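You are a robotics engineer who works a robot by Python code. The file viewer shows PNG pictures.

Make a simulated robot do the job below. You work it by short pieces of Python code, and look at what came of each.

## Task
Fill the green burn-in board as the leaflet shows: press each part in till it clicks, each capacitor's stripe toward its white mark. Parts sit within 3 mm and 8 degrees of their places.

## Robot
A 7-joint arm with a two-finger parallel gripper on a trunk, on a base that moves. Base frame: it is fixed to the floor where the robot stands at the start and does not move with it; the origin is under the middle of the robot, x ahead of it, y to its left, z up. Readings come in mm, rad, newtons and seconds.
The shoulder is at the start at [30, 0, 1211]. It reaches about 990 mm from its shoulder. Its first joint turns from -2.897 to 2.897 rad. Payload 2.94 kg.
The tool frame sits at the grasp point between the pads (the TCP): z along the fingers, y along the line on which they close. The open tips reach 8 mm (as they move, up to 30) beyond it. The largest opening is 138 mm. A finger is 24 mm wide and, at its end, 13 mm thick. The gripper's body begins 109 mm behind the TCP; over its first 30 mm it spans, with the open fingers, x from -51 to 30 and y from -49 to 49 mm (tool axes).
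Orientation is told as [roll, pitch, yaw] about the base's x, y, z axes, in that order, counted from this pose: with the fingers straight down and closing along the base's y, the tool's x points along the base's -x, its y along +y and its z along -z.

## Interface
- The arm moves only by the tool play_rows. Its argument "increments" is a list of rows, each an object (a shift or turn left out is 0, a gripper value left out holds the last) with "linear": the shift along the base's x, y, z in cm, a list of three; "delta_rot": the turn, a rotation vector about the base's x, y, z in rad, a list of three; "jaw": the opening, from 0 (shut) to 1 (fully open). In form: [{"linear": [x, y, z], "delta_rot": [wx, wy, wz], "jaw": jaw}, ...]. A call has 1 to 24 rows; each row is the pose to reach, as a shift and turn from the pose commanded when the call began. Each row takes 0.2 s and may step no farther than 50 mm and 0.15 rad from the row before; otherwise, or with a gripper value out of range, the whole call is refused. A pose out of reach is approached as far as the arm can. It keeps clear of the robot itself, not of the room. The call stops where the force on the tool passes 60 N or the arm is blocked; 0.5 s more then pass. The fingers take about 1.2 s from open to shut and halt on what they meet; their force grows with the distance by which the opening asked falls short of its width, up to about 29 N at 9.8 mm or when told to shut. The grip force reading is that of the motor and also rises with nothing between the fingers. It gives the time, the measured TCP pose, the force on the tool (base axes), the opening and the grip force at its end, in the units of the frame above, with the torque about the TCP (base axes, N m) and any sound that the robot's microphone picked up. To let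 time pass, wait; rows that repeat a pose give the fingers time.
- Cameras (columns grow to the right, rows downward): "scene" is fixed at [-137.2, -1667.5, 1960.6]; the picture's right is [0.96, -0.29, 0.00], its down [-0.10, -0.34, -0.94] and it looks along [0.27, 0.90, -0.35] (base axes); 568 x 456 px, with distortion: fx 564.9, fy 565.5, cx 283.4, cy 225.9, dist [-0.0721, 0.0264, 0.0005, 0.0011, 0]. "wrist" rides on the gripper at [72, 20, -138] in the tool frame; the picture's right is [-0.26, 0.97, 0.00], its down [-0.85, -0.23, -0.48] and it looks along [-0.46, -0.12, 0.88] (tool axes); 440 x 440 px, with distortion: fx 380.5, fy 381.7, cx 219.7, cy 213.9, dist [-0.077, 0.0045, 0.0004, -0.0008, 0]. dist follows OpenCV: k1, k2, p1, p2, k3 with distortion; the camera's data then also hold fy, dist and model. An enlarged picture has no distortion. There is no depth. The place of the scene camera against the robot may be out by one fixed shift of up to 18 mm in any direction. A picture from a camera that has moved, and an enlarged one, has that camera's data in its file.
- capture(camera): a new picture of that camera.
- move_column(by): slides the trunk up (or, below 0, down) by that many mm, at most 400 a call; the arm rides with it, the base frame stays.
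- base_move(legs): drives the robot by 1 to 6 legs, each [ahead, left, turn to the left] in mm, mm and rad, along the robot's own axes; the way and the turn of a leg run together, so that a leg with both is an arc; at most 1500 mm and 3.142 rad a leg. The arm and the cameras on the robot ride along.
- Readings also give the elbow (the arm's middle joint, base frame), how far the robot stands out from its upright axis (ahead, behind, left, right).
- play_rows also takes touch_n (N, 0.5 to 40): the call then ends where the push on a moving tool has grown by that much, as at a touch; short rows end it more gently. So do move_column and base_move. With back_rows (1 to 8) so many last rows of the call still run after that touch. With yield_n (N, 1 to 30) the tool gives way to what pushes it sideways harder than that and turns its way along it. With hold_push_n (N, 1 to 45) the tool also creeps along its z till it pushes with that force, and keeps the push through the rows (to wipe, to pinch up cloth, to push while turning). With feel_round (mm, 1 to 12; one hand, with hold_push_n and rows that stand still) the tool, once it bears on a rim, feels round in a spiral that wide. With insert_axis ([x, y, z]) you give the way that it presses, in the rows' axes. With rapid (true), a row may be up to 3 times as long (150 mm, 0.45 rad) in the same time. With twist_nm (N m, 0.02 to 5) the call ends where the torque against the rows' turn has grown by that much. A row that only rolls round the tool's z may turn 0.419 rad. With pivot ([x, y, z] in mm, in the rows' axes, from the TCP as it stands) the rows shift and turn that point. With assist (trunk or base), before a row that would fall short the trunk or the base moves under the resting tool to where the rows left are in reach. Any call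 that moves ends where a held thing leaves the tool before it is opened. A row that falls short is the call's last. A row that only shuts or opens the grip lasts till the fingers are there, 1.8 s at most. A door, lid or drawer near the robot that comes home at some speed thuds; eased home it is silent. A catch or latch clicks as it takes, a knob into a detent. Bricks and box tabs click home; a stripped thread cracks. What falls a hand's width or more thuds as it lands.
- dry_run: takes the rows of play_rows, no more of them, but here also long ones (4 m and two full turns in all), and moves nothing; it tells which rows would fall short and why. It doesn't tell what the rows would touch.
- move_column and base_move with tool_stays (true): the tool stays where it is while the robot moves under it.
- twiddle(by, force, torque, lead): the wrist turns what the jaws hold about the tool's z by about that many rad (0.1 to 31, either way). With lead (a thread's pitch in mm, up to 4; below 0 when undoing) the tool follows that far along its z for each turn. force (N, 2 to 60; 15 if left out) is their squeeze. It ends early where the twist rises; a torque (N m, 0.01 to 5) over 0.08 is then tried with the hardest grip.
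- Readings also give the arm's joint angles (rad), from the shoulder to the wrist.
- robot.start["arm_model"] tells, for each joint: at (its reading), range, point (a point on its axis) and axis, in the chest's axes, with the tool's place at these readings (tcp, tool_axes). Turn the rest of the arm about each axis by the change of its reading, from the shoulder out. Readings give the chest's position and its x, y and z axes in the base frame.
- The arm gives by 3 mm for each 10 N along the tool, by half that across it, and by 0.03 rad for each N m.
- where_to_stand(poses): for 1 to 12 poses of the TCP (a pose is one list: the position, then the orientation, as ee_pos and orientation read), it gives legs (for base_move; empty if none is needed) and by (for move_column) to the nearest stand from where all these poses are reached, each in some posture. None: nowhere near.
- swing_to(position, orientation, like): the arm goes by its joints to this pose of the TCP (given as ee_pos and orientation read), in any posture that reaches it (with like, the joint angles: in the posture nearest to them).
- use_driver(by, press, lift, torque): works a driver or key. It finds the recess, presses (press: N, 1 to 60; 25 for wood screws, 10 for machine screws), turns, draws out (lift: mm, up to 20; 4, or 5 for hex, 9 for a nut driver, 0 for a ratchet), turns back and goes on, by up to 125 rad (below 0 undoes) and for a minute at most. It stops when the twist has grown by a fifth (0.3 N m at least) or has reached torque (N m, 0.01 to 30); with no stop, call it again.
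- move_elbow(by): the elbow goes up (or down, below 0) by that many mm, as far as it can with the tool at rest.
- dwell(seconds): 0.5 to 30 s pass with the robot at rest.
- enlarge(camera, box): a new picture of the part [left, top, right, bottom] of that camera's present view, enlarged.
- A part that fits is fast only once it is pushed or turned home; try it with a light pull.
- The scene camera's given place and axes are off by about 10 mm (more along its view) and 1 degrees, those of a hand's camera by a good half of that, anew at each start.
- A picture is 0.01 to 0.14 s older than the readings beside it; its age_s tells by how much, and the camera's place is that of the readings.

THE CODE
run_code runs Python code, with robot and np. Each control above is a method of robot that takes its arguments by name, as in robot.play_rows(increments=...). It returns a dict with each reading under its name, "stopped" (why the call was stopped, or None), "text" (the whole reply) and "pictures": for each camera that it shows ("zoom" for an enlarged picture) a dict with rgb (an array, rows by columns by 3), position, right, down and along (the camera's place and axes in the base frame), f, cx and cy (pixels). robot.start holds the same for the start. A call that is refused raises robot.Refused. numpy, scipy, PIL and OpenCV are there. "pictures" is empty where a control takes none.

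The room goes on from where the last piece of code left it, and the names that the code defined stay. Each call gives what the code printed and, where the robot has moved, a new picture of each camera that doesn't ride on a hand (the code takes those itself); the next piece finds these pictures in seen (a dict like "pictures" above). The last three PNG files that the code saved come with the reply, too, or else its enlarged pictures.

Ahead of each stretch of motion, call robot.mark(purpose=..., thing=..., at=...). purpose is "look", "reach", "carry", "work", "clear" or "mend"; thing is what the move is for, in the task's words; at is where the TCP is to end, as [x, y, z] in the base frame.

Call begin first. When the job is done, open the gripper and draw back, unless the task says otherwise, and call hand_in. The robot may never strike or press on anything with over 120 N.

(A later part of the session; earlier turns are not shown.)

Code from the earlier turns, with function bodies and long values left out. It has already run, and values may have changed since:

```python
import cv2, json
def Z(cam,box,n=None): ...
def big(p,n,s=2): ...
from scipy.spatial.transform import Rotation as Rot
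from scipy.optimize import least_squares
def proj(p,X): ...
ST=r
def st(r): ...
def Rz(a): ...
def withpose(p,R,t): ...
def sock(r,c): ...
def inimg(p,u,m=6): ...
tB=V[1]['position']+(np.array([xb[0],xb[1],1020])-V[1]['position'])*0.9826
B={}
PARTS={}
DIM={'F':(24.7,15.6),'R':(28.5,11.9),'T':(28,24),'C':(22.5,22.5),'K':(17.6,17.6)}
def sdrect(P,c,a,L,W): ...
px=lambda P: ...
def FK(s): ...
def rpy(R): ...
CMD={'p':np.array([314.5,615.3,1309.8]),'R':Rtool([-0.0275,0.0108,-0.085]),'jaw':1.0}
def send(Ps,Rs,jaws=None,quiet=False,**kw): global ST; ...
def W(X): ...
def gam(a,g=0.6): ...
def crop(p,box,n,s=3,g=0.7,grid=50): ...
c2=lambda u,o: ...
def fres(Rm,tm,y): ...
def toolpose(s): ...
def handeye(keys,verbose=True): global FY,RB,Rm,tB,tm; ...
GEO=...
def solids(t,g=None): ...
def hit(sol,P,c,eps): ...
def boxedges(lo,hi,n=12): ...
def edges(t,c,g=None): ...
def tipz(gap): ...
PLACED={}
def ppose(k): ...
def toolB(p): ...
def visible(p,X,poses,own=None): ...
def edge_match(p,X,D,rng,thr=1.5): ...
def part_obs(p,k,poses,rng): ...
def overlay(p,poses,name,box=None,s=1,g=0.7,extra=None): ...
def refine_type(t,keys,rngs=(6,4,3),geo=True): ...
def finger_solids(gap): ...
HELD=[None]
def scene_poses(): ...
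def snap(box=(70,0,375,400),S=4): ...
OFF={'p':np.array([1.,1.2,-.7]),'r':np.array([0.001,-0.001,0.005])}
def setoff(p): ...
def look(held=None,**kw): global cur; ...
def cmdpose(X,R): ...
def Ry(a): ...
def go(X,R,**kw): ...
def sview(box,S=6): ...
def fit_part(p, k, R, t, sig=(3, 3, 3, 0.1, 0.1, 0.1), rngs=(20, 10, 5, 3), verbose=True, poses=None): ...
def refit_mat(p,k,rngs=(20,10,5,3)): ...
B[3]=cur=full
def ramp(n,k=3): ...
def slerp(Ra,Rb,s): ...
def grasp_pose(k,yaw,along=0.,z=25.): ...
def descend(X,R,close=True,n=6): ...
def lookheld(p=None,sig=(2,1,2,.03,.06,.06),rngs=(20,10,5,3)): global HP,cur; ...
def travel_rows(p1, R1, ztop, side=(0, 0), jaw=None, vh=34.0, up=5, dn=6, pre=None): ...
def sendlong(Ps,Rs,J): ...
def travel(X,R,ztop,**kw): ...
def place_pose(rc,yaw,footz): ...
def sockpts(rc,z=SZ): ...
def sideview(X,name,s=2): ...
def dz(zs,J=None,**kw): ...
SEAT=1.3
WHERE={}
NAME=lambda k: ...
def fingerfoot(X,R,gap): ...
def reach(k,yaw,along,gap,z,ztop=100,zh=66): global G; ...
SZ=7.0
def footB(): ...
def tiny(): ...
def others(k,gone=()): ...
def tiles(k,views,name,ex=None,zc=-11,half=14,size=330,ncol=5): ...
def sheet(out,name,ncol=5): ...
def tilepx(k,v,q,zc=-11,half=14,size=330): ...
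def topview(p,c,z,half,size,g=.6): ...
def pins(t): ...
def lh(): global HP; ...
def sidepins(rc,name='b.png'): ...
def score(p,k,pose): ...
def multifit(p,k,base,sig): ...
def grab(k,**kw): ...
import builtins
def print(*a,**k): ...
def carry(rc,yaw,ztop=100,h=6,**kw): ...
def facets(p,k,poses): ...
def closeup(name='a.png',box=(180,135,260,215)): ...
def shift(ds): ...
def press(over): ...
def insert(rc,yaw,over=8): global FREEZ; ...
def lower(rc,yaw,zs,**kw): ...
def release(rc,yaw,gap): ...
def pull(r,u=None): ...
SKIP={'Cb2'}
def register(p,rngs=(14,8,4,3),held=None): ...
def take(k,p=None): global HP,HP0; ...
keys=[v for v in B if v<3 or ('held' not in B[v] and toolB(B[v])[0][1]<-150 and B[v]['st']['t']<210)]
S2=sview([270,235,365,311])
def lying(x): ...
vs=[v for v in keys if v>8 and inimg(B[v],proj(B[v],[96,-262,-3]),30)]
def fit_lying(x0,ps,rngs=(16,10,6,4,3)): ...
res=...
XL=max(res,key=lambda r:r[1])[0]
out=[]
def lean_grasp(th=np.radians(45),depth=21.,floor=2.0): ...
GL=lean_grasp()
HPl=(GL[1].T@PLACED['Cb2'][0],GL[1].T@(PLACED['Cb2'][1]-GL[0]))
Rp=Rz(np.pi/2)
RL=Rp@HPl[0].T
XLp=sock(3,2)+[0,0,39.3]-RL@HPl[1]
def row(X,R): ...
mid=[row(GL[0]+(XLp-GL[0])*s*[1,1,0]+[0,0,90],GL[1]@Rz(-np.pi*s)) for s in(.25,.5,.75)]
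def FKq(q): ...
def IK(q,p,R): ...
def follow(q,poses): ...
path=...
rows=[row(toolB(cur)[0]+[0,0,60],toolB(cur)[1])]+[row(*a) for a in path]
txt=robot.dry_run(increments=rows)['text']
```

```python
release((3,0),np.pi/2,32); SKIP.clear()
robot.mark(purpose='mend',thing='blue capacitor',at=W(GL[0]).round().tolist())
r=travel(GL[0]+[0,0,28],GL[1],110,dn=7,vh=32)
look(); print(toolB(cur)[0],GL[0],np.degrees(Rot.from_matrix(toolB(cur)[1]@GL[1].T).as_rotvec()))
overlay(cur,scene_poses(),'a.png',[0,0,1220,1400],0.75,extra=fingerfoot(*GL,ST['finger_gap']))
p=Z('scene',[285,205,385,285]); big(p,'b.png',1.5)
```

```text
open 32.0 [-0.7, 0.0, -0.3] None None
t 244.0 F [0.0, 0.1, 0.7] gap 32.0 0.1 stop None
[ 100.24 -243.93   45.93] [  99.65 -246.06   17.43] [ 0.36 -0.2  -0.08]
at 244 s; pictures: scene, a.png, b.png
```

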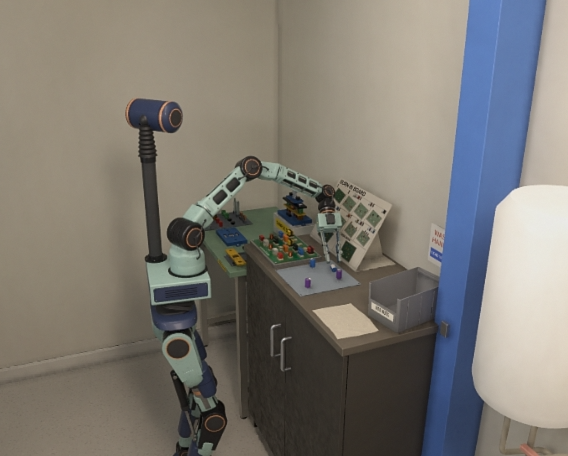

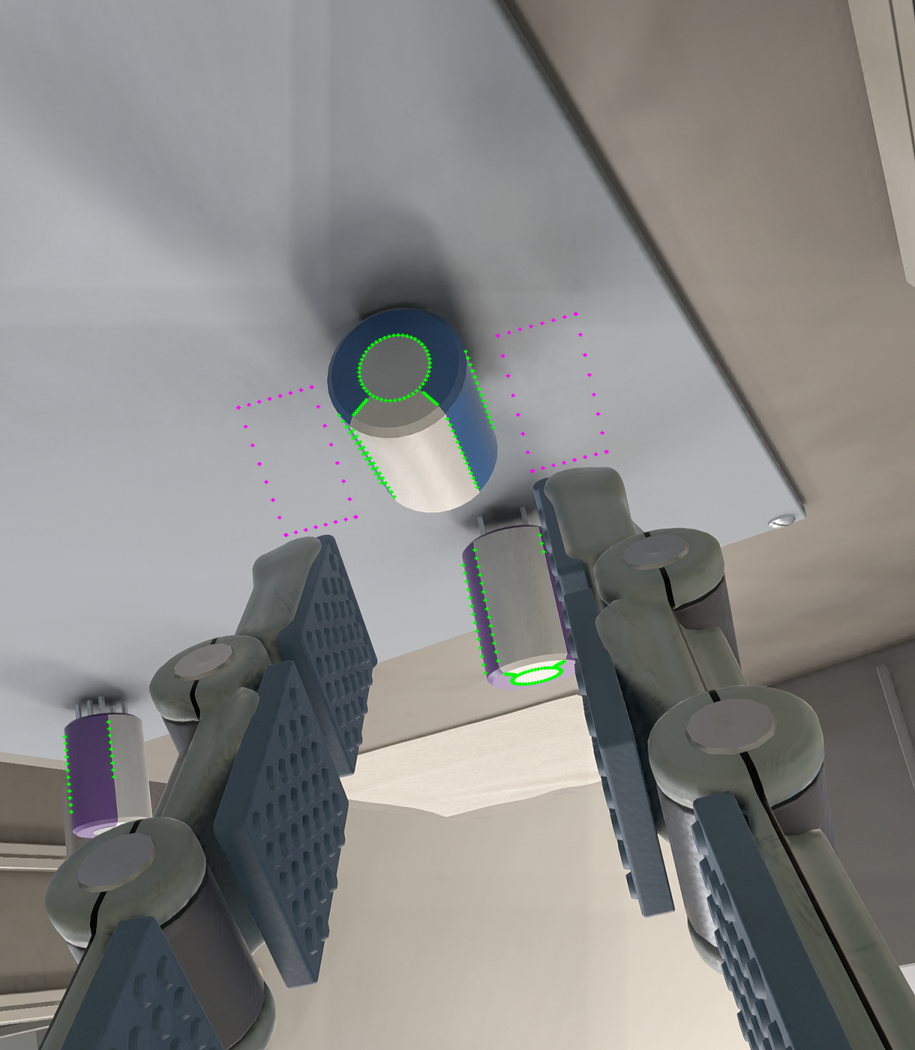

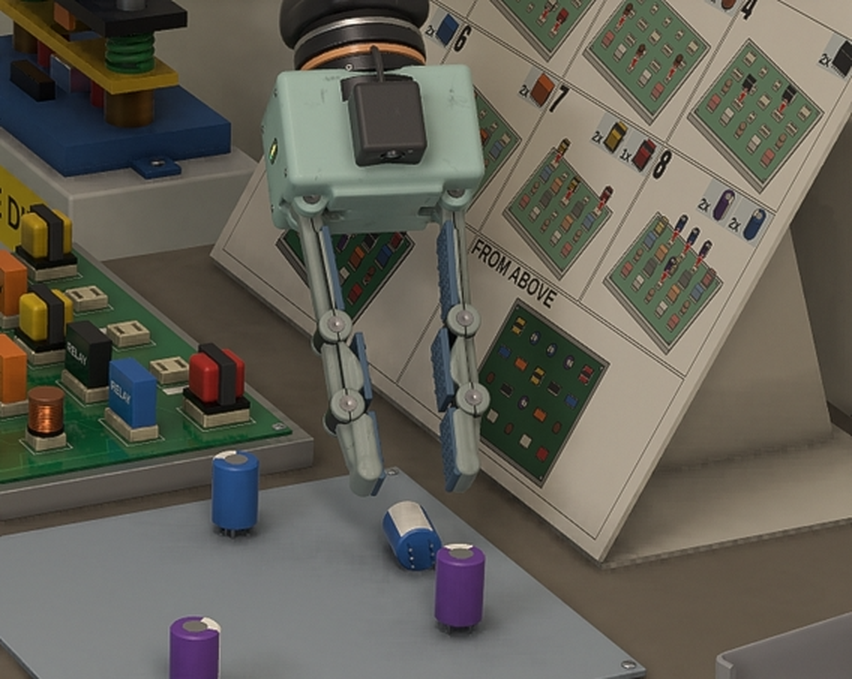

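```python
GL=lean_grasp(floor=1.4)
r=descend(*GL,close=False); look(); t,R=toolB(cur); e=R.T@(PLACED['Cb2'][1]-PLACED['Cb2'][0][:,2]*13-t); print(t,GL[0],e)
if abs(e[1])<1.3 and abs(t[2]-GL[0][2])<1.3 and abs(r['ft_force'][2])<2.5:
    r=send([CMD['p']],[CMD['R']],[0.])
    HELD[0]='Cb2'; p=snap(); Rp,tp=PLACED.pop('Cb2'); HP=(R.T@Rp,R.T@(tp-t)); print(HP[1]); HP[1][1]=0
    pt=withpose(p,Rm,tm); res=[]
    for da in np.radians([-8,-4,0,4,8]):
        for dx in(-.7,0,.7):
            q=fit_part(pt,'Cb2',HP[0]@Rz(da),HP[1]+[dx,0,0],sig=(.7,.4,.7,.01,.01,.01),rngs=(8,5,3),verbose=False,poses={}); res.append((score(pt,'Cb2',q),q))
    print([int(a[0]) for a in res]); HP=max(res,key=lambda a:a[0])[1]
    lookheld(p=p,sig=(.3,.3,.3,.02,.02,.02),rngs=(4,3)); HP0=HP; print(HP)
overlay(cur,cur.get('poses') or scene_poses(),'a.png',[300,400,900,1000],1.6)
```

```text
t 245.6 F [0.1, 0.5, 2.6] gap 32.0 0.0 stop None
[  99.65 -246.54   16.28] [  99.65 -246.06   16.83] [ 5.23 -0.17 22.2 ]
at 246 s; pictures: scene, a.png
```

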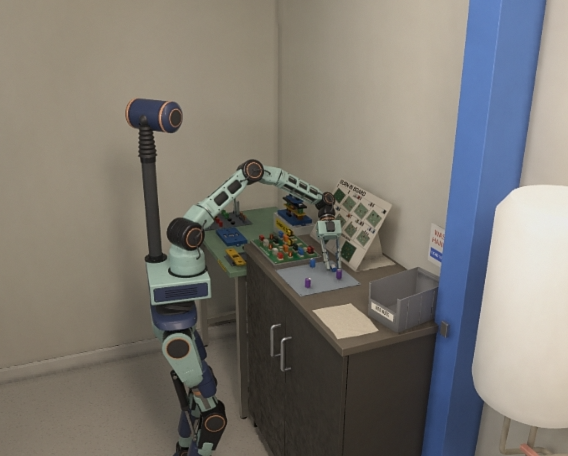

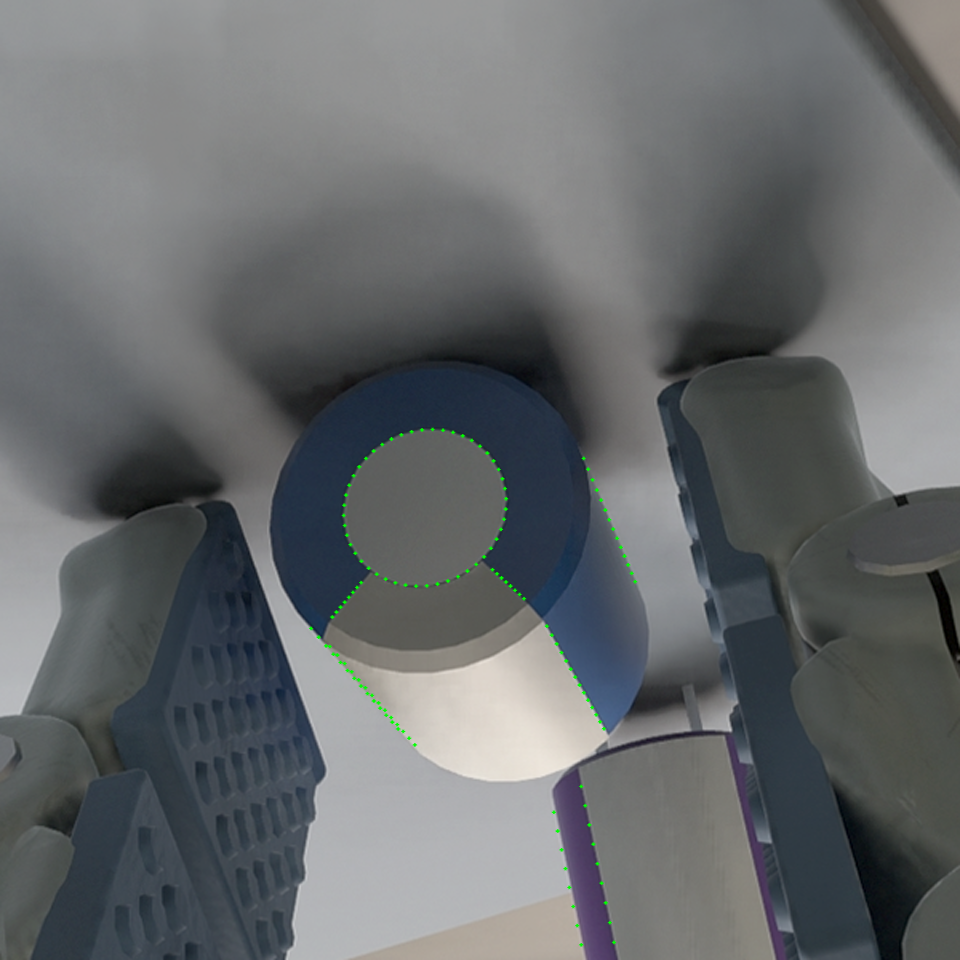

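```python
r=dz([1.5,1.5,1.5],[None,None,0.])
HELD[0]='Cb2'; p=snap(); Rp,tp=PLACED.pop('Cb2'); HP=(R.T@Rp,R.T@(tp-t-[0,0,.7])); print(HP[1]); HP[1][1]=0
pt=withpose(p,Rm,tm); res=[]
for da in np.radians([-8,-4,0,4,8]):
    for dx in(-.7,0,.7):
        q=fit_part(pt,'Cb2',HP[0]@Rz(da),HP[1]+[dx,0,dx],sig=(.7,.4,.7,.01,.01,.01),rngs=(8,5,3),verbose=False,poses={}); res.append((score(pt,'Cb2',q),q))
print([int(a[0]) for a in res]); HP=max(res,key=lambda a:a[0])[1]
lookheld(p=p,sig=(.3,.3,.3,.02,.02,.02),rngs=(4,3)); HP0=HP; print(HP)
overlay(cur,cur['poses'],'a.png',[300,400,900,1000],1.5)
```

```text
t 246.7 F [1.2, -0.8, 1.2] gap 21.8 28.8 stop None
   >> ['mean force: [-0.25, -0.13, 0.38]']
[14.9  -0.18 13.48]
[76, 75, 75, 95, 95, 95, 96, 96, 96, 89, 89, 71, 71, 72, 71]
hand [15.2  -0.03 12.84] [  9.78 -44.8  -13.28] foot [  89.8  -281.84   -1.49] rot [ 94.47 -80.53 160.25]
(array([[-0.69, -0.11,  0.71],
       [-0.16,  0.99, -0.01],
       [-0.7 , -0.12, -0.7 ]]), array([15.2 , -0.03, 12.84]))
at 247 s; pictures: scene, a.png
```

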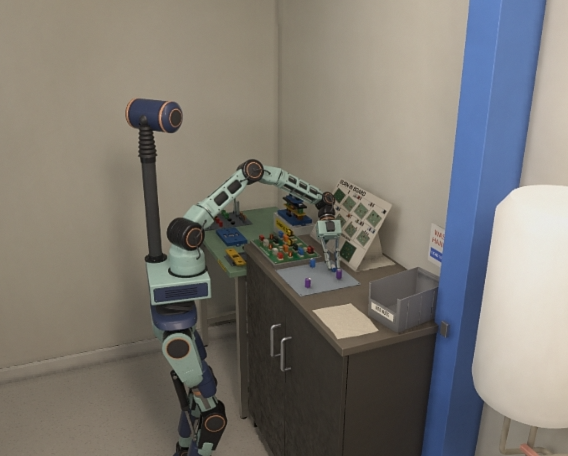

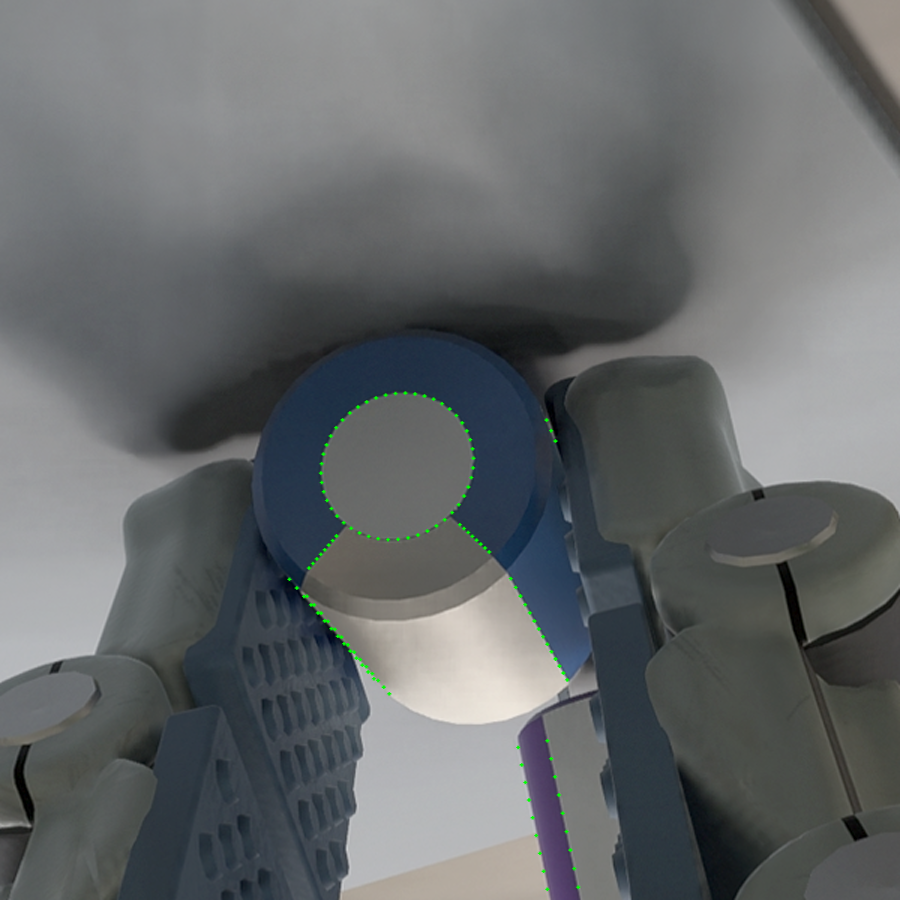

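```python
_edges0=edges
def edges(t,c,g=None):
    P,D=_edges0(t,c,g)
    if t=='C':
        g=GEO[t] if g is None else g; a=np.linspace(0,2*np.pi,60,endpoint=False)
        P=np.r_[P,np.c_[g[0]*np.cos(a),g[0]*np.sin(a),a*0-g[2]+1.]]; D=np.r_[D,np.c_[-np.sin(a),np.cos(a),a*0]]
    return P,D
refine_type('C',keys,rngs=(4,3))
lookheld(p=cur,sig=(.3,.3,.3,.02,.02,.02),rngs=(4,3)); HP0=HP
X,R=place_pose((3,2),np.pi/2,SZ+9); OFF['p']=np.array([-1.0,0.3,0.]); p1,R1=cmdpose(X,R)
p0,Ra=CMD['p'],CMD['R']; Rres=R1@(Ra@Rz(-np.pi)).T; ztop=112+tB[2]
def ph(i,a,m): return 0. if i<a else (1. if i>=a+m else ramp(m)[i-a])
Ps=[];Rs=[]
for i in range(24):
    a,b,c=ph(i,0,6),ph(i,4,14),ph(i,17,7)
    Ps.append(np.r_[p0[:2]+(p1-p0)[:2]*b,p0[2]+(ztop-p0[2])*a+(p1[2]-ztop)*c]); Rs.append(slerp(np.eye(3),Rres,b)@Ra@Rz(-np.pi*b))
rv=[Rot.from_matrix(R_@Ra.T).as_rotvec() for R_ in Rs]
for i in range(1,24):
    if np.linalg.norm(rv[i]-rv[i-1])>2: rv[i]=rv[i]*(1-2*np.pi/np.linalg.norm(rv[i]))
rows=[{'linear':((p-p0)/10).tolist(),'delta_rot':v.tolist()} for p,v in zip(Ps,rv)]
print(np.linalg.norm(np.diff(rv,axis=0),axis=1).max(),np.linalg.norm(rv[-1])); txt=robot.dry_run(increments=rows)['text']; print(txt)
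if txt.startswith('every row'):
    robot.mark(purpose='carry',thing='blue capacitor',at=W(X-[0,0,15]).round().tolist())
    r=robot.play_rows(increments=rows,rapid=True); ST=st(r); CMD['p'],CMD['R']=Ps[-1],Rs[-1]; builtins.print(r['text']); print(CMD['p'],rpy(CMD['R']))
    lookheld(sig=(.3,.3,.3,.01,.01,.01),rngs=(6,4,3))
    overlay(cur,cur['poses'],'a.png',[0,0,1220,1400],0.8,extra=sockpts((3,2),7)); sideview(sock(3,2)+[0,0,25],'b.png',1.5)
```

```text
C top 24.21 [11.02  5.55 32.3 ] n 3032 med 0.34 {'Cp1': [-64.15, -358.81, -1.75], 'Cp2': [79.08, -337.09, 70.59], 'Cb1': [30.73, -204.3, 106.92]}
hand [15.2  -0.03 12.81] [  9.37 -44.31 -13.09] foot [  89.67 -281.75   -2.3 ] rot [ 91.16 -80.61 163.32]
0.29249933357029195 3.4474103441186252
every row is in reach
t: 251.8
ee_pos: [560.1, 494.4, 1082.4]
orientation: [-0.001, 0.796, 1.849]
ft_force: [-0.2, -0.6, -0.1]
torque: [0.03, 0.02, 0.02]
finger_gap: 21.8
grasp_force: 29.1
joint angles: [-0.634, 0.813, 0.14, 1.332, -0.796, 1.491, -0.827]
elbow: [282.6, 460.1, 1432.1]
joints allow a turn about the tool's z of: [4.887, -2.269]
trunk travel left (down, up): [-429.0, 25.0]
robot x, y, heading: [26.9, 287.8, -0.007]
stands out: [564.0, 283.0, 452.0, 283.0]
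chest position: [25.9, 289.3, 1209.8]
chest axes: [[1.0, -0.0033, 0.0], [0.0033, 1.0, 0.0], [0.0, 0.0, 1.0]]
[ 558.73  496.78 1082.02] [0.   0.79 1.86]
hand [15.2  -0.01 12.7 ] [  9.42 -44.26 -13.14] foot [68.22 -1.04 15.8 ] rot [-0.09  0.5  89.9 ]
at 252 s; pictures: scene, a.png, b.png
```

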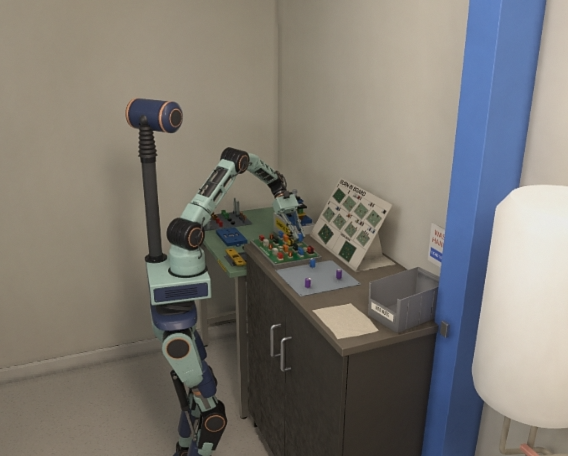

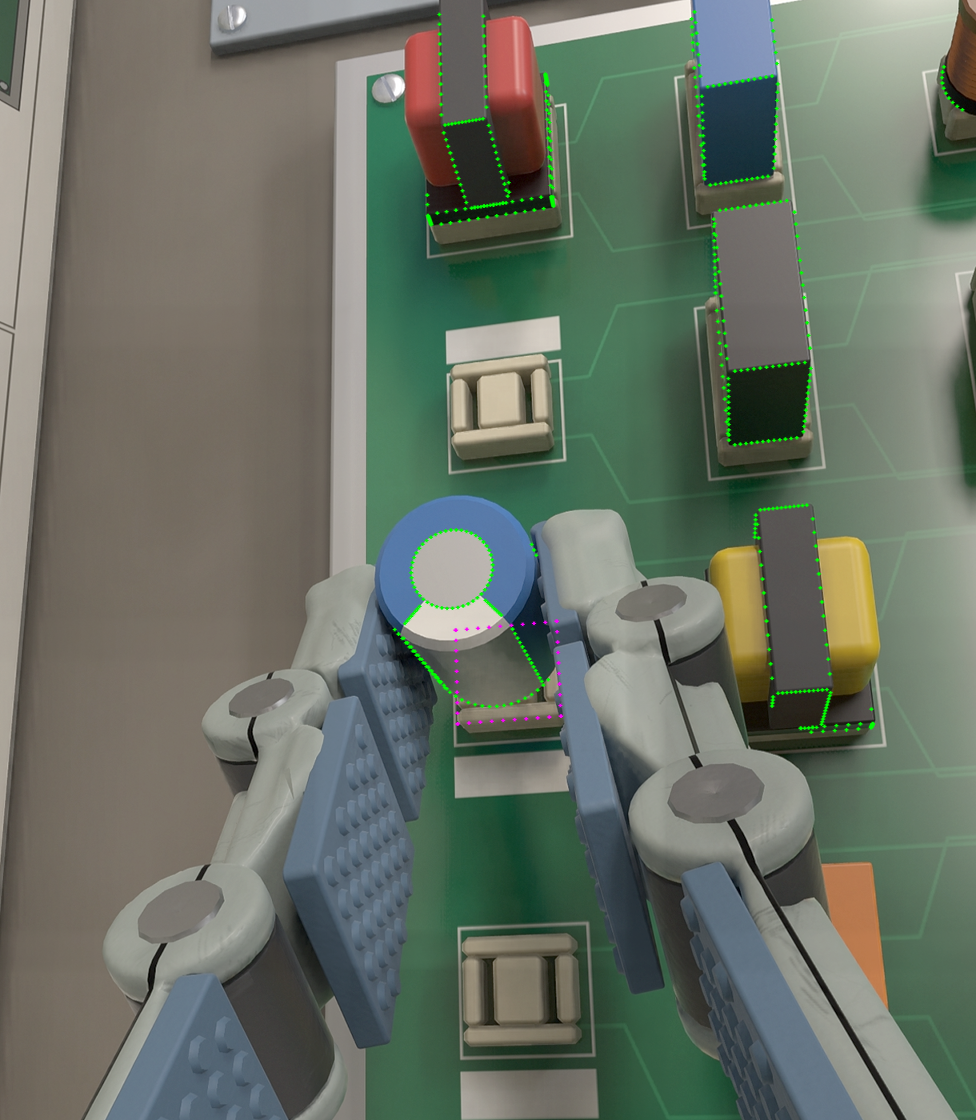

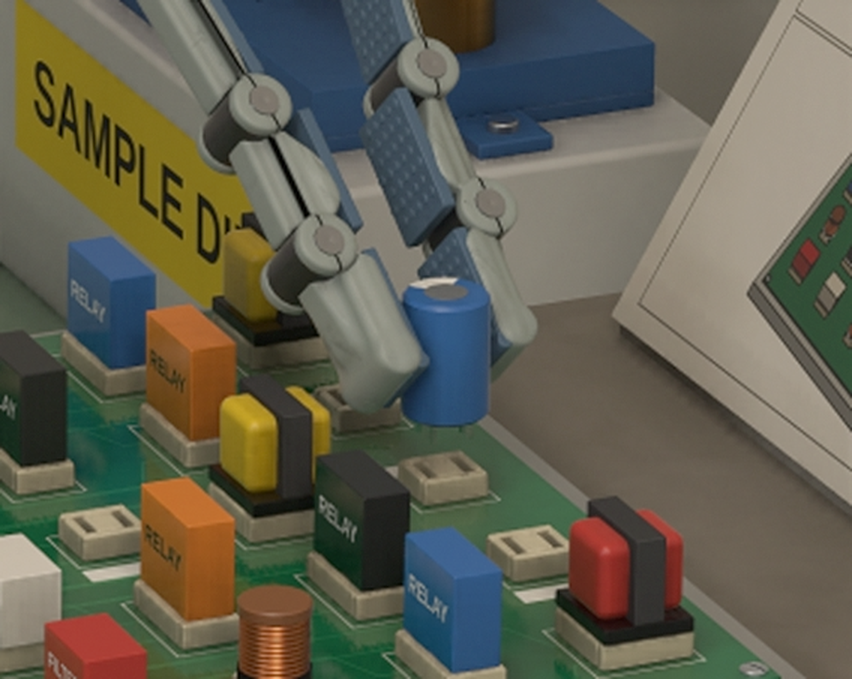

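```python
def clear3(X,R,gap):
    g=gap/2; z=tipz(gap); P=[]
    for s_ in(1,-1):
        P+=[[x,s_*(g+y),z-h] for x in np.linspace(-12,12,9) for y in(0,6,13) for h in np.linspace(0,70,24)]
        P+=[[x,s_*(g+11.5+8.3*np.cos(a)),z-h+8.3*np.sin(a)] for x in np.linspace(-15,15,9) for a in np.linspace(0,6.28,16) for h in(37,79)]
    P=np.array(P)@R.T+X; out=[]
    for k in WHERE:
        Rp,tp=PLACED[k]; Q=(P-tp)@Rp
        for s_ in solids(k[0]):
            if s_[0]=='b': d=np.linalg.norm(np.maximum(s_[1]-Q,Q-s_[2]).clip(0),axis=1)
            else: d=np.hypot((np.hypot(Q[:,0],Q[:,1])-s_[1]).clip(0),Q[:,2].clip(0))
            out.append((round(float(d.min()),1),k))
    return sorted(out)[:3],P[:,2].min().round(1)
c=clear3(*place_pose((3,2),np.pi/2,SEAT),27); print(c); assert c[0][0][0]>3
HP0=HP; rc=(3,2)
r=lower(rc,np.pi/2,[14,11.5,9.5,8.5]); lh(); FREEZ=OFF['p'][2]
if np.linalg.norm(footB()[:2]-sock(*rc)[:2])<1.3:
    r=lower(rc,np.pi/2,[8,7,5.2,3.4]); lh()
print(OFF['p'],r['torque'])
```

```text
([(5.2, 'Ty2'), (6.3, 'Ro2'), (6.3, 'Ty2')], np.float64(8.8))
t 252.8 F [-0.2, -0.3, -0.3] gap 21.8 28.6 stop None
hand [15.2  -0.01 12.69] [  9.38 -44.21 -13.14] foot [68.92  0.09  9.04] rot [ 0.1  -0.15 89.92]
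t 253.8 F [-0.2, 0.0, 5.6] gap 21.8 29.2 stop None
hand [15.21 -0.01 12.68] [  9.4  -44.25 -13.15] foot [68.89  0.72  6.28] rot [-0.02  0.01 90.41]
[-0.25  0.17 -3.02] [-0.09, 0.0, 0.06]
at 254 s; pictures: scene, a.png
```

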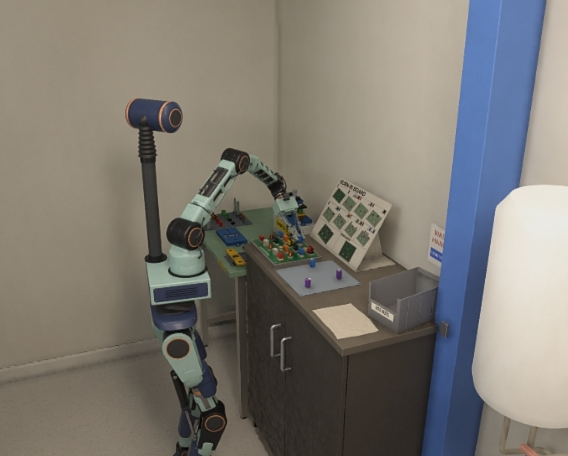

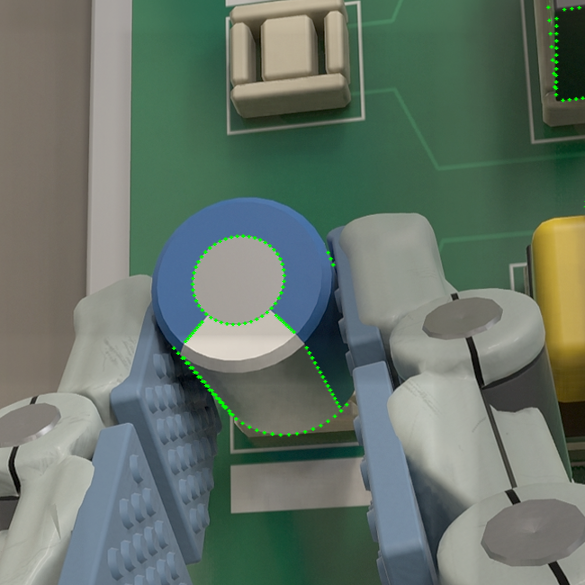

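```python
robot.mark(purpose='work',thing='blue capacitor',at=W(toolB(cur)[0]-[0,0,5]).round().tolist())
r=shift([[0,-0.6,-1.2],[0,-0.9,-2.8],[0,-1.0,-4]]); lh(); print(OFF['p'],r['torque'])
```

```text
t 254.6 F [-1.4, -0.3, 9.9] gap 21.8 29.0 stop None
hand [15.21 -0.   12.68] [  9.4  -44.25 -13.14] foot [68.89  0.49  4.3 ] rot [-0.07  0.05 90.38]
[-0.14 -0.62 -5.02] [-0.15, 0.02, -0.07]
at 255 s; pictures: scene, a.png
```

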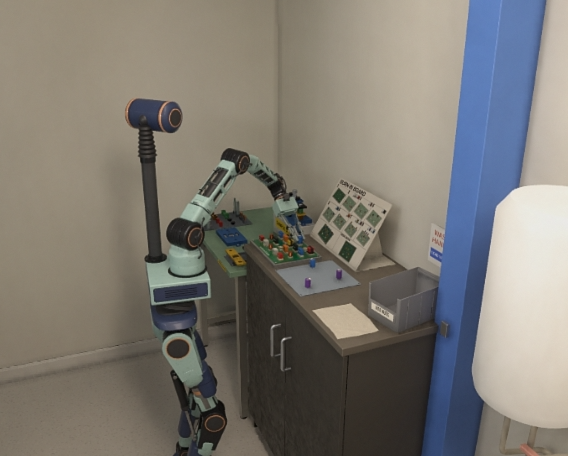

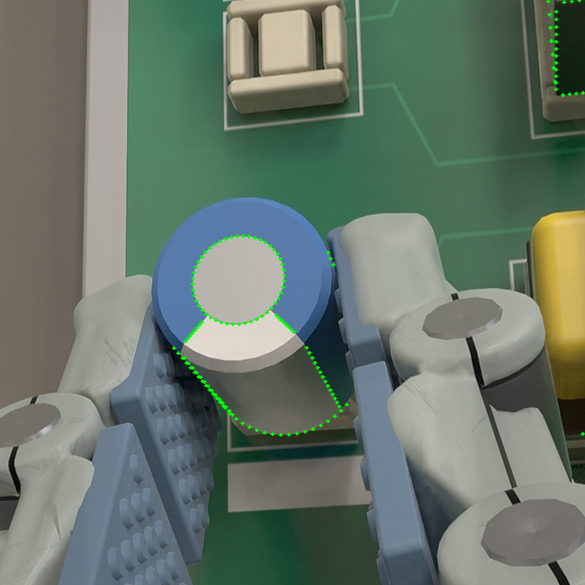

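```python
r=shift([[0,-0.1,-1.8],[0,-0.2,-3.6],[0,-0.3,-5.2],[0,-0.4,-6.3]]); lh(); print(OFF['p'],r['torque'])
if 'snap' in r['text']:
    u=1.5-OFF['p'][2]; r=shift([[0,0.8,.6*u],[0,1.4,u],[0,1.4,u]]); ok=pull(r,1)
```

```text
t 255.5 F [-1.6, 2.0, 16.4] gap 21.8 28.6 stop None
   >> ['heard: snap']
hand [15.21 -0.01 12.67] [  9.36 -44.25 -13.14] foot [68.93  0.17  1.54] rot [-0.26  0.18 90.4 ]
[-0.03 -0.76 -8.5 ] [-0.21, -0.02, 0.0]
t 256.2 F [-1.3, -2.3, -2.5] gap 21.8 28.6 stop None
hand [15.21 -0.   12.68] [  9.37 -44.26 -13.15] foot [68.9   0.2   1.57] rot [ 0.18 -0.14 90.32]
HOLDS 0.1698225925053407
at 256 s; pictures: scene, a.png
```

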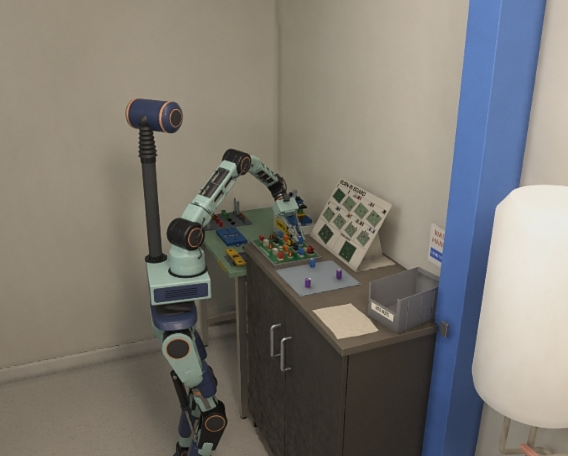

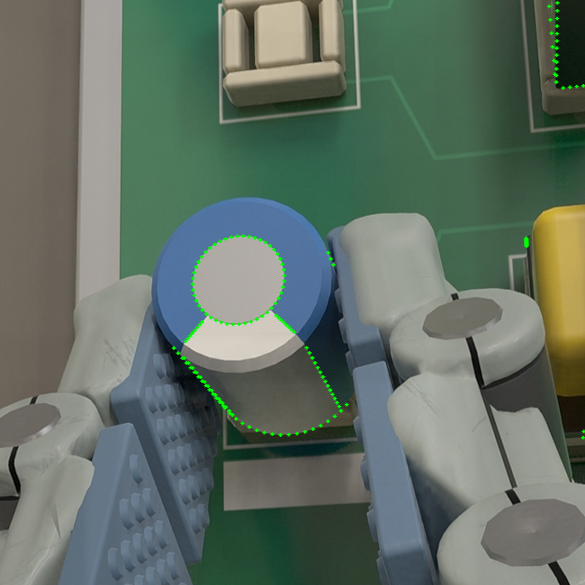

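```python
release((3,2),np.pi/2,27); DIM['C']=(22.1,22.1)
reach('Cp2',PARTS['Cp2'][2],0,31,33,zh=66,ztop=112)
```

```text
open 25.9 [-0.2, -0.2, -0.1] None None
t 261.0 F [0.1, -0.8, 0.1] gap 30.5 0.1 stop None
clear [(99, ''), (99, '')]
at 261 s; pictures: scene, a.png
```

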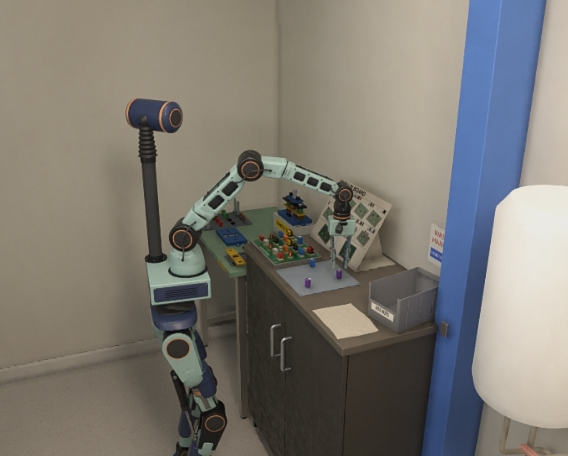

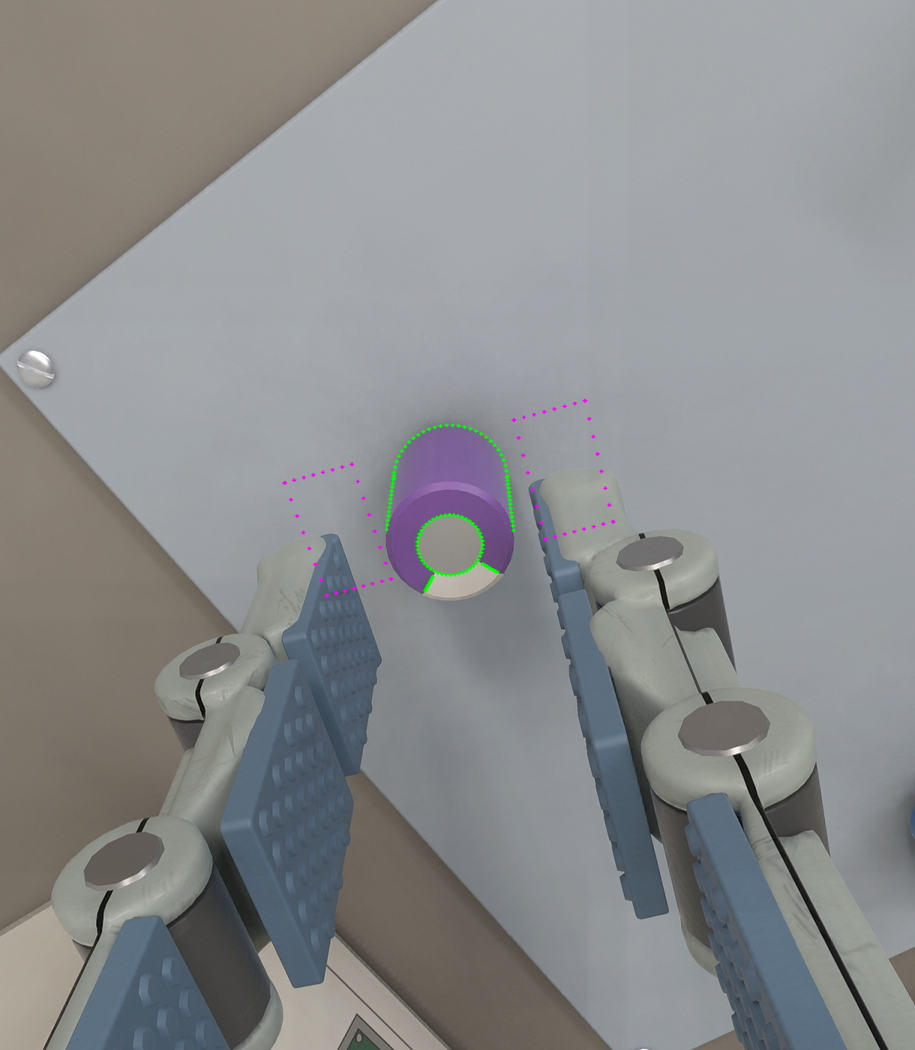

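```python
def travel(X,R,ztop,jaw=None,vh=34.,up=5,dn=6,wmax=0.142):
    p1,R1=cmdpose(X,R); p0,R_=CMD['p'],CMD['R']; zt=ztop+tB[2]
    ang=np.linalg.norm(Rot.from_matrix(R1@R_.T).as_rotvec()); d=(p1-p0)[:2]
    nh=int(np.ceil(max(np.linalg.norm(d)/vh,ang/wmax)))+2; i0=up-2; i1=i0+nh-2; Ps=[];Rs=[];J=[]
    for i in range(i1+dn):
        a,b,c=ph(i,0,up),ph(i,i0,nh),ph(i,i1,dn)
        Ps.append(np.r_[p0[:2]+d*b,p0[2]+(zt-p0[2])*a+(p1[2]-zt)*c]); Rs.append(slerp(R_,R1,b)); J.append(jaw if i>i0 else None)
    return send(Ps,Rs,J,rapid=True) if wmax>0.15 else sendlong(Ps,Rs,J)
grab('Cp2'); carry((3,3),-np.pi/2,ztop=118,wmax=0.205,dn=7)
```

```text
t 263.0 F [0.2, 0.5, 0.1] gap 22.0 28.7 stop None
   >> ['mean force: [0.23, -0.13, 0.04]']
no features
prior [0.03 0.62 9.14]
scores [(18, -2.4), (18, -2.4), (97, -0.3), (97, -0.2), (97, -0.2), (97, -0.2), (97, -0.2), (31, 0.8), (16, 1.3), (12, 2.6), (12, 2.6)]
no features
hand [-0.22 -0.2   9.03] [ 0.48 -0.1  -0.1 ] foot [  79.75 -337.01  -13.69] rot [ 0.34 -0.06 70.82]
board clear [(26.4, 'Tr'), (12.8, 'Rk2')] tool yaw -90.0
t 268.1 F [0.1, -0.4, -0.3] gap 22.0 28.3 stop None
reg [ 0.21 -0.68  0.38] [-1.89  0.53  0.25] {'Cb2': (130, 1.5)}
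hand [-0.24 -0.22  9.08] [ 0.53 -0.11 -0.02] foot [ 69.   -52.13  12.49] rot [  0.04   0.02 -89.78]
target [ 69. -52.   0.]
at 268 s; pictures: scene, a.png
```

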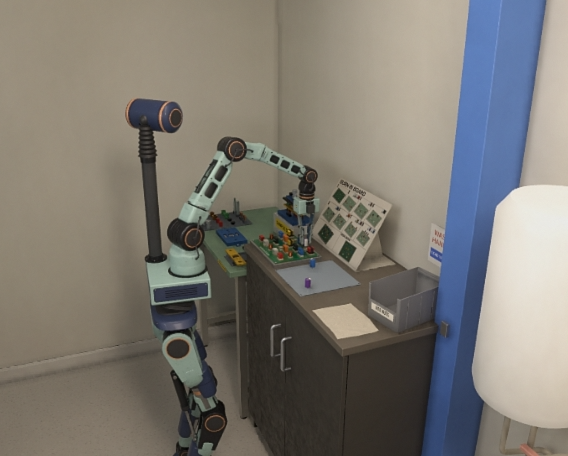

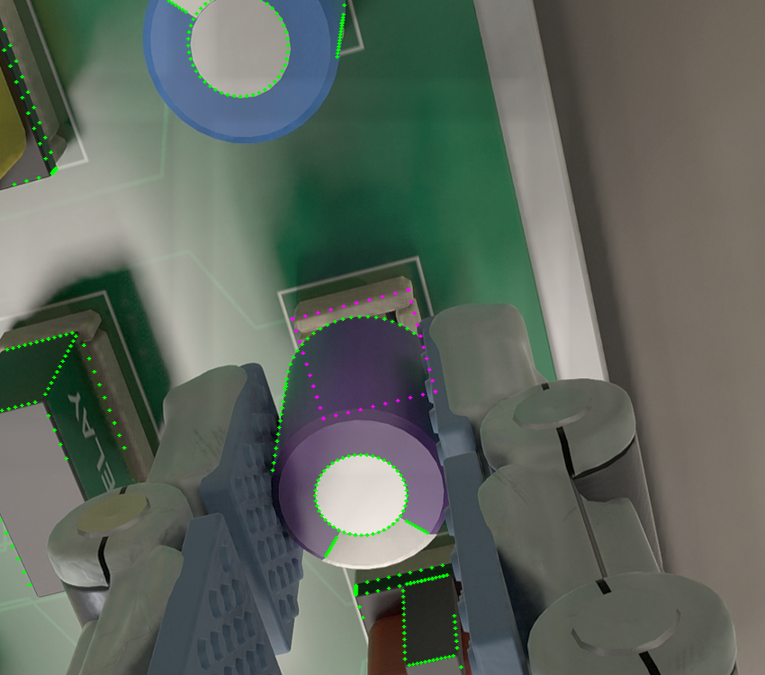

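```python
def insert(rc,yaw,over=8):
    global FREEZ
    e=np.linalg.norm(footB()[:2]-sock(*rc)[:2]); assert e<4.5
    z0=footB()[2]; FREEZ=0.5*OFF['p'][2]
    if e>0.9:
        r=lower(rc,yaw,[z0-1.5,z0-3,8.3]); lh(); FREEZ=0.5*OFF['p'][2]
        if r['ft_force'][2]>2.5 or np.linalg.norm(footB()[:2]-sock(*rc)[:2])>2: print('OFF'); return False
        r=lower(rc,yaw,[8,7,5,3.0])
    else: r=lower(rc,yaw,[z0-1.5,z0-3.5,7.5,5.3,3.0])
    lh()
    if footB()[2]>6.5 or np.abs(footB()[:2]-sock(*rc)[:2]).max()>0.8: print('NOT IN'); return False
    r=press(over)
    if 'snap' not in r['text'] and 'click' not in r['text']: print('NO SNAP'); return False
    return pull(r)
ok=insert((3,3),-np.pi/2,over=8.5)
if ok:
    release((3,3),-np.pi/2,31)
    reach('Cb1',PARTS['Cb1'][2]-np.pi,0,31,33,zh=66,ztop=108)
```

```text
t 269.4 F [-1.0, 0.1, 5.7] gap 22.0 28.9 stop None
hand [-0.23 -0.22  9.07] [ 0.51 -0.09 -0.01] foot [ 68.97 -52.18   5.65] rot [  0.18   0.06 -90.27]
t 270.6 F [-0.2, 0.0, 15.9] gap 22.0 28.8 stop None
   >> ['heard: snap']
hand [-0.23 -0.22  9.07] [ 0.47 -0.09 -0.01] foot [ 68.95 -52.21   1.05] rot [  0.27   0.06 -90.28]
t 271.3 F [1.5, 0.2, -3.9] gap 22.0 29.1 stop None
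hand [-0.23 -0.21  9.07] [ 0.47 -0.1  -0.  ] foot [ 68.94 -52.22   1.04] rot [ -0.05  -0.04 -90.27]
HOLDS -0.00629090891735018
open 31.0 [1.0, 0.8, -0.8] None None
t 275.4 F [-0.1, 0.8, 0.4] gap 31.0 0.0 stop None
clear [(99, ''), (99, '')]
at 275 s; pictures: scene, a.png
```

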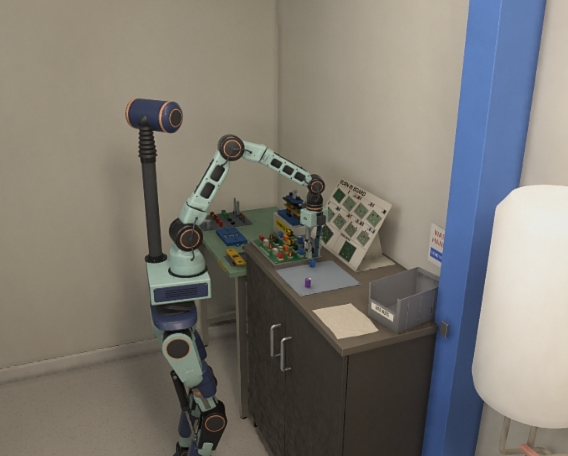

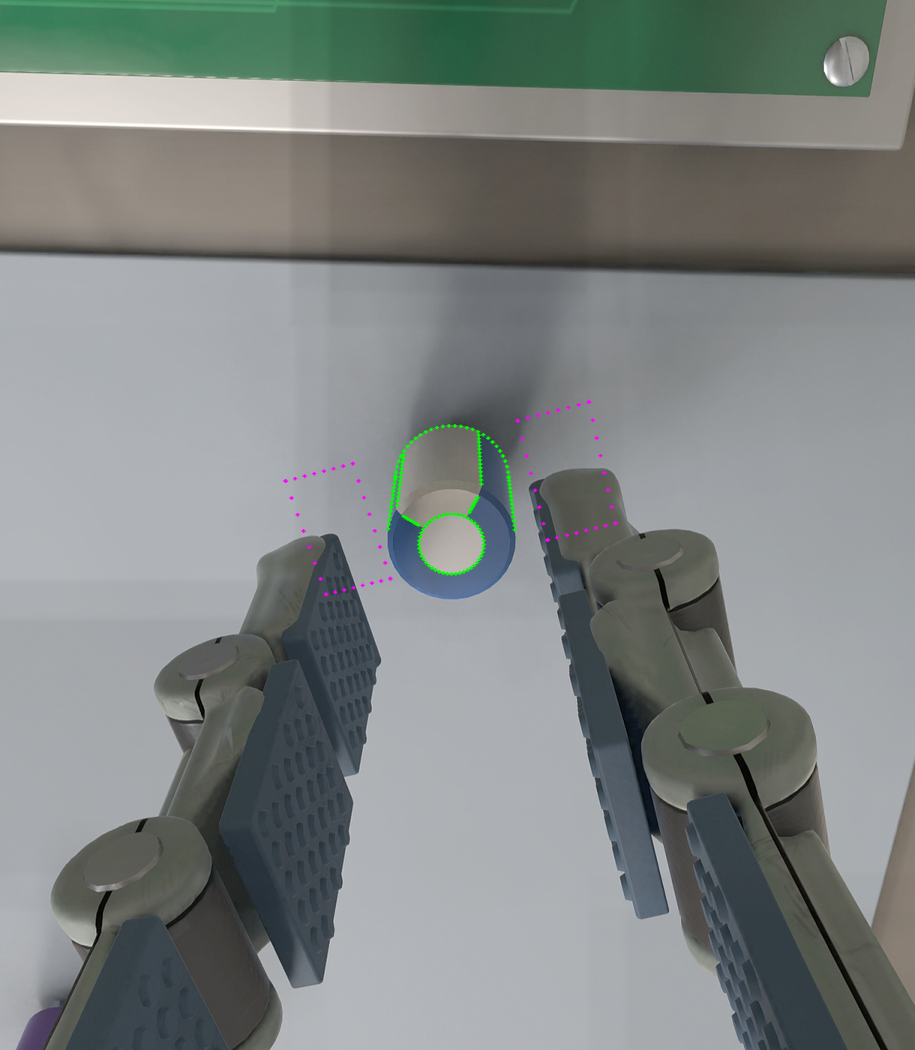

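```python
grab('Cb1'); carry((3,1),np.pi/2,ztop=122,up=6,dn=7)
```

```text
t 277.5 F [0.0, 0.5, -0.6] gap 22.1 29.2 stop None
   >> ['mean force: [-0.33, 0.39, -0.1]']
no features
prior [-0.56 -0.55  8.01]
scores [(33, -2.7), (32, -2.5), (34, -2.1), (115, -0.4), (115, -0.4), (115, -0.4), (115, -0.3), (115, -0.3), (40, 1.1), (37, 2.2), (36, 2.3)]
no features
hand [-0.38 -0.    8.  ] [  -0.04   -0.54 -179.77] foot [  31.25 -203.83  -13.79] rot [ -0.13  -0.18 106.72]
board clear [(25.8, 'Ty1'), (12.5, 'Ro2')] tool yaw -90.0
t 281.6 F [0.5, 0.6, 0.6] gap 22.1 29.5 stop None
hand [-0.34  0.    7.96] [  -0.07   -0.56 -179.7 ] foot [68.63 51.96 13.46] rot [-0.22 -0.17 90.12]
target [69. 52.  0.]
at 282 s; pictures: scene, a.png
```

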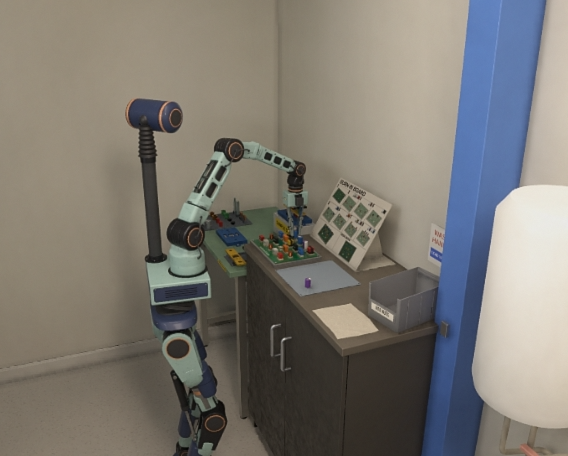

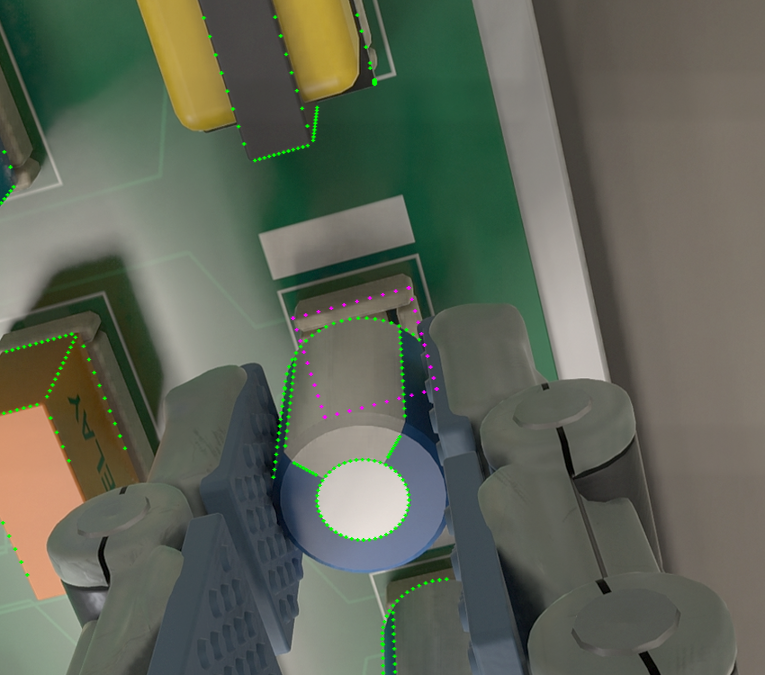

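```python
ok=insert((3,1),np.pi/2,over=8.5)
if ok:
    release((3,1),np.pi/2,31)
    reach('Cp1',PARTS['Cp1'][2],0,31,33,zh=66,ztop=112)
```

```text
t 282.8 F [-1.2, -0.4, 3.8] gap 22.1 29.0 stop None
reg [-0.03 -0.73 -0.86] [-1.13  1.42 -0.51] {'Cb2': (107, 1.7)}
hand [-0.35  0.    7.96] [  -0.04   -0.55 -179.72] foot [69.09 51.56  6.22] rot [-0.08  0.24 90.1 ]
t 284.0 F [-0.9, 0.7, 15.5] gap 22.1 28.8 stop None
   >> ['heard: snap']
reg [ 0.22 -0.67  0.31] [-0.08  0.66 -1.36] {'Cb2': (108, 1.5)}
hand [-0.36  0.    7.96] [   0.02   -0.56 -179.79] foot [69.06 51.87  1.15] rot [-0.27  0.03 90.05]
t 284.7 F [0.3, -0.4, -3.2] gap 22.1 29.4 stop None
reg [ 0.16 -0.94 -0.21] [-1.48 -0.14 -1.19] {'Cb2': (109, 1.6)}
hand [-0.35  0.01  7.95] [   0.02   -0.58 -179.8 ] foot [69.05 51.86  1.2 ] rot [ 0.13  0.24 90.01]
HOLDS 0.0431118788756919
open 31.0 [-0.3, -0.2, 0.5] None None
t 290.3 F [0.3, 0.2, 0.6] gap 31.0 0.1 stop None
clear [(99, ''), (99, '')]
at 290 s; pictures: scene, a.png
```

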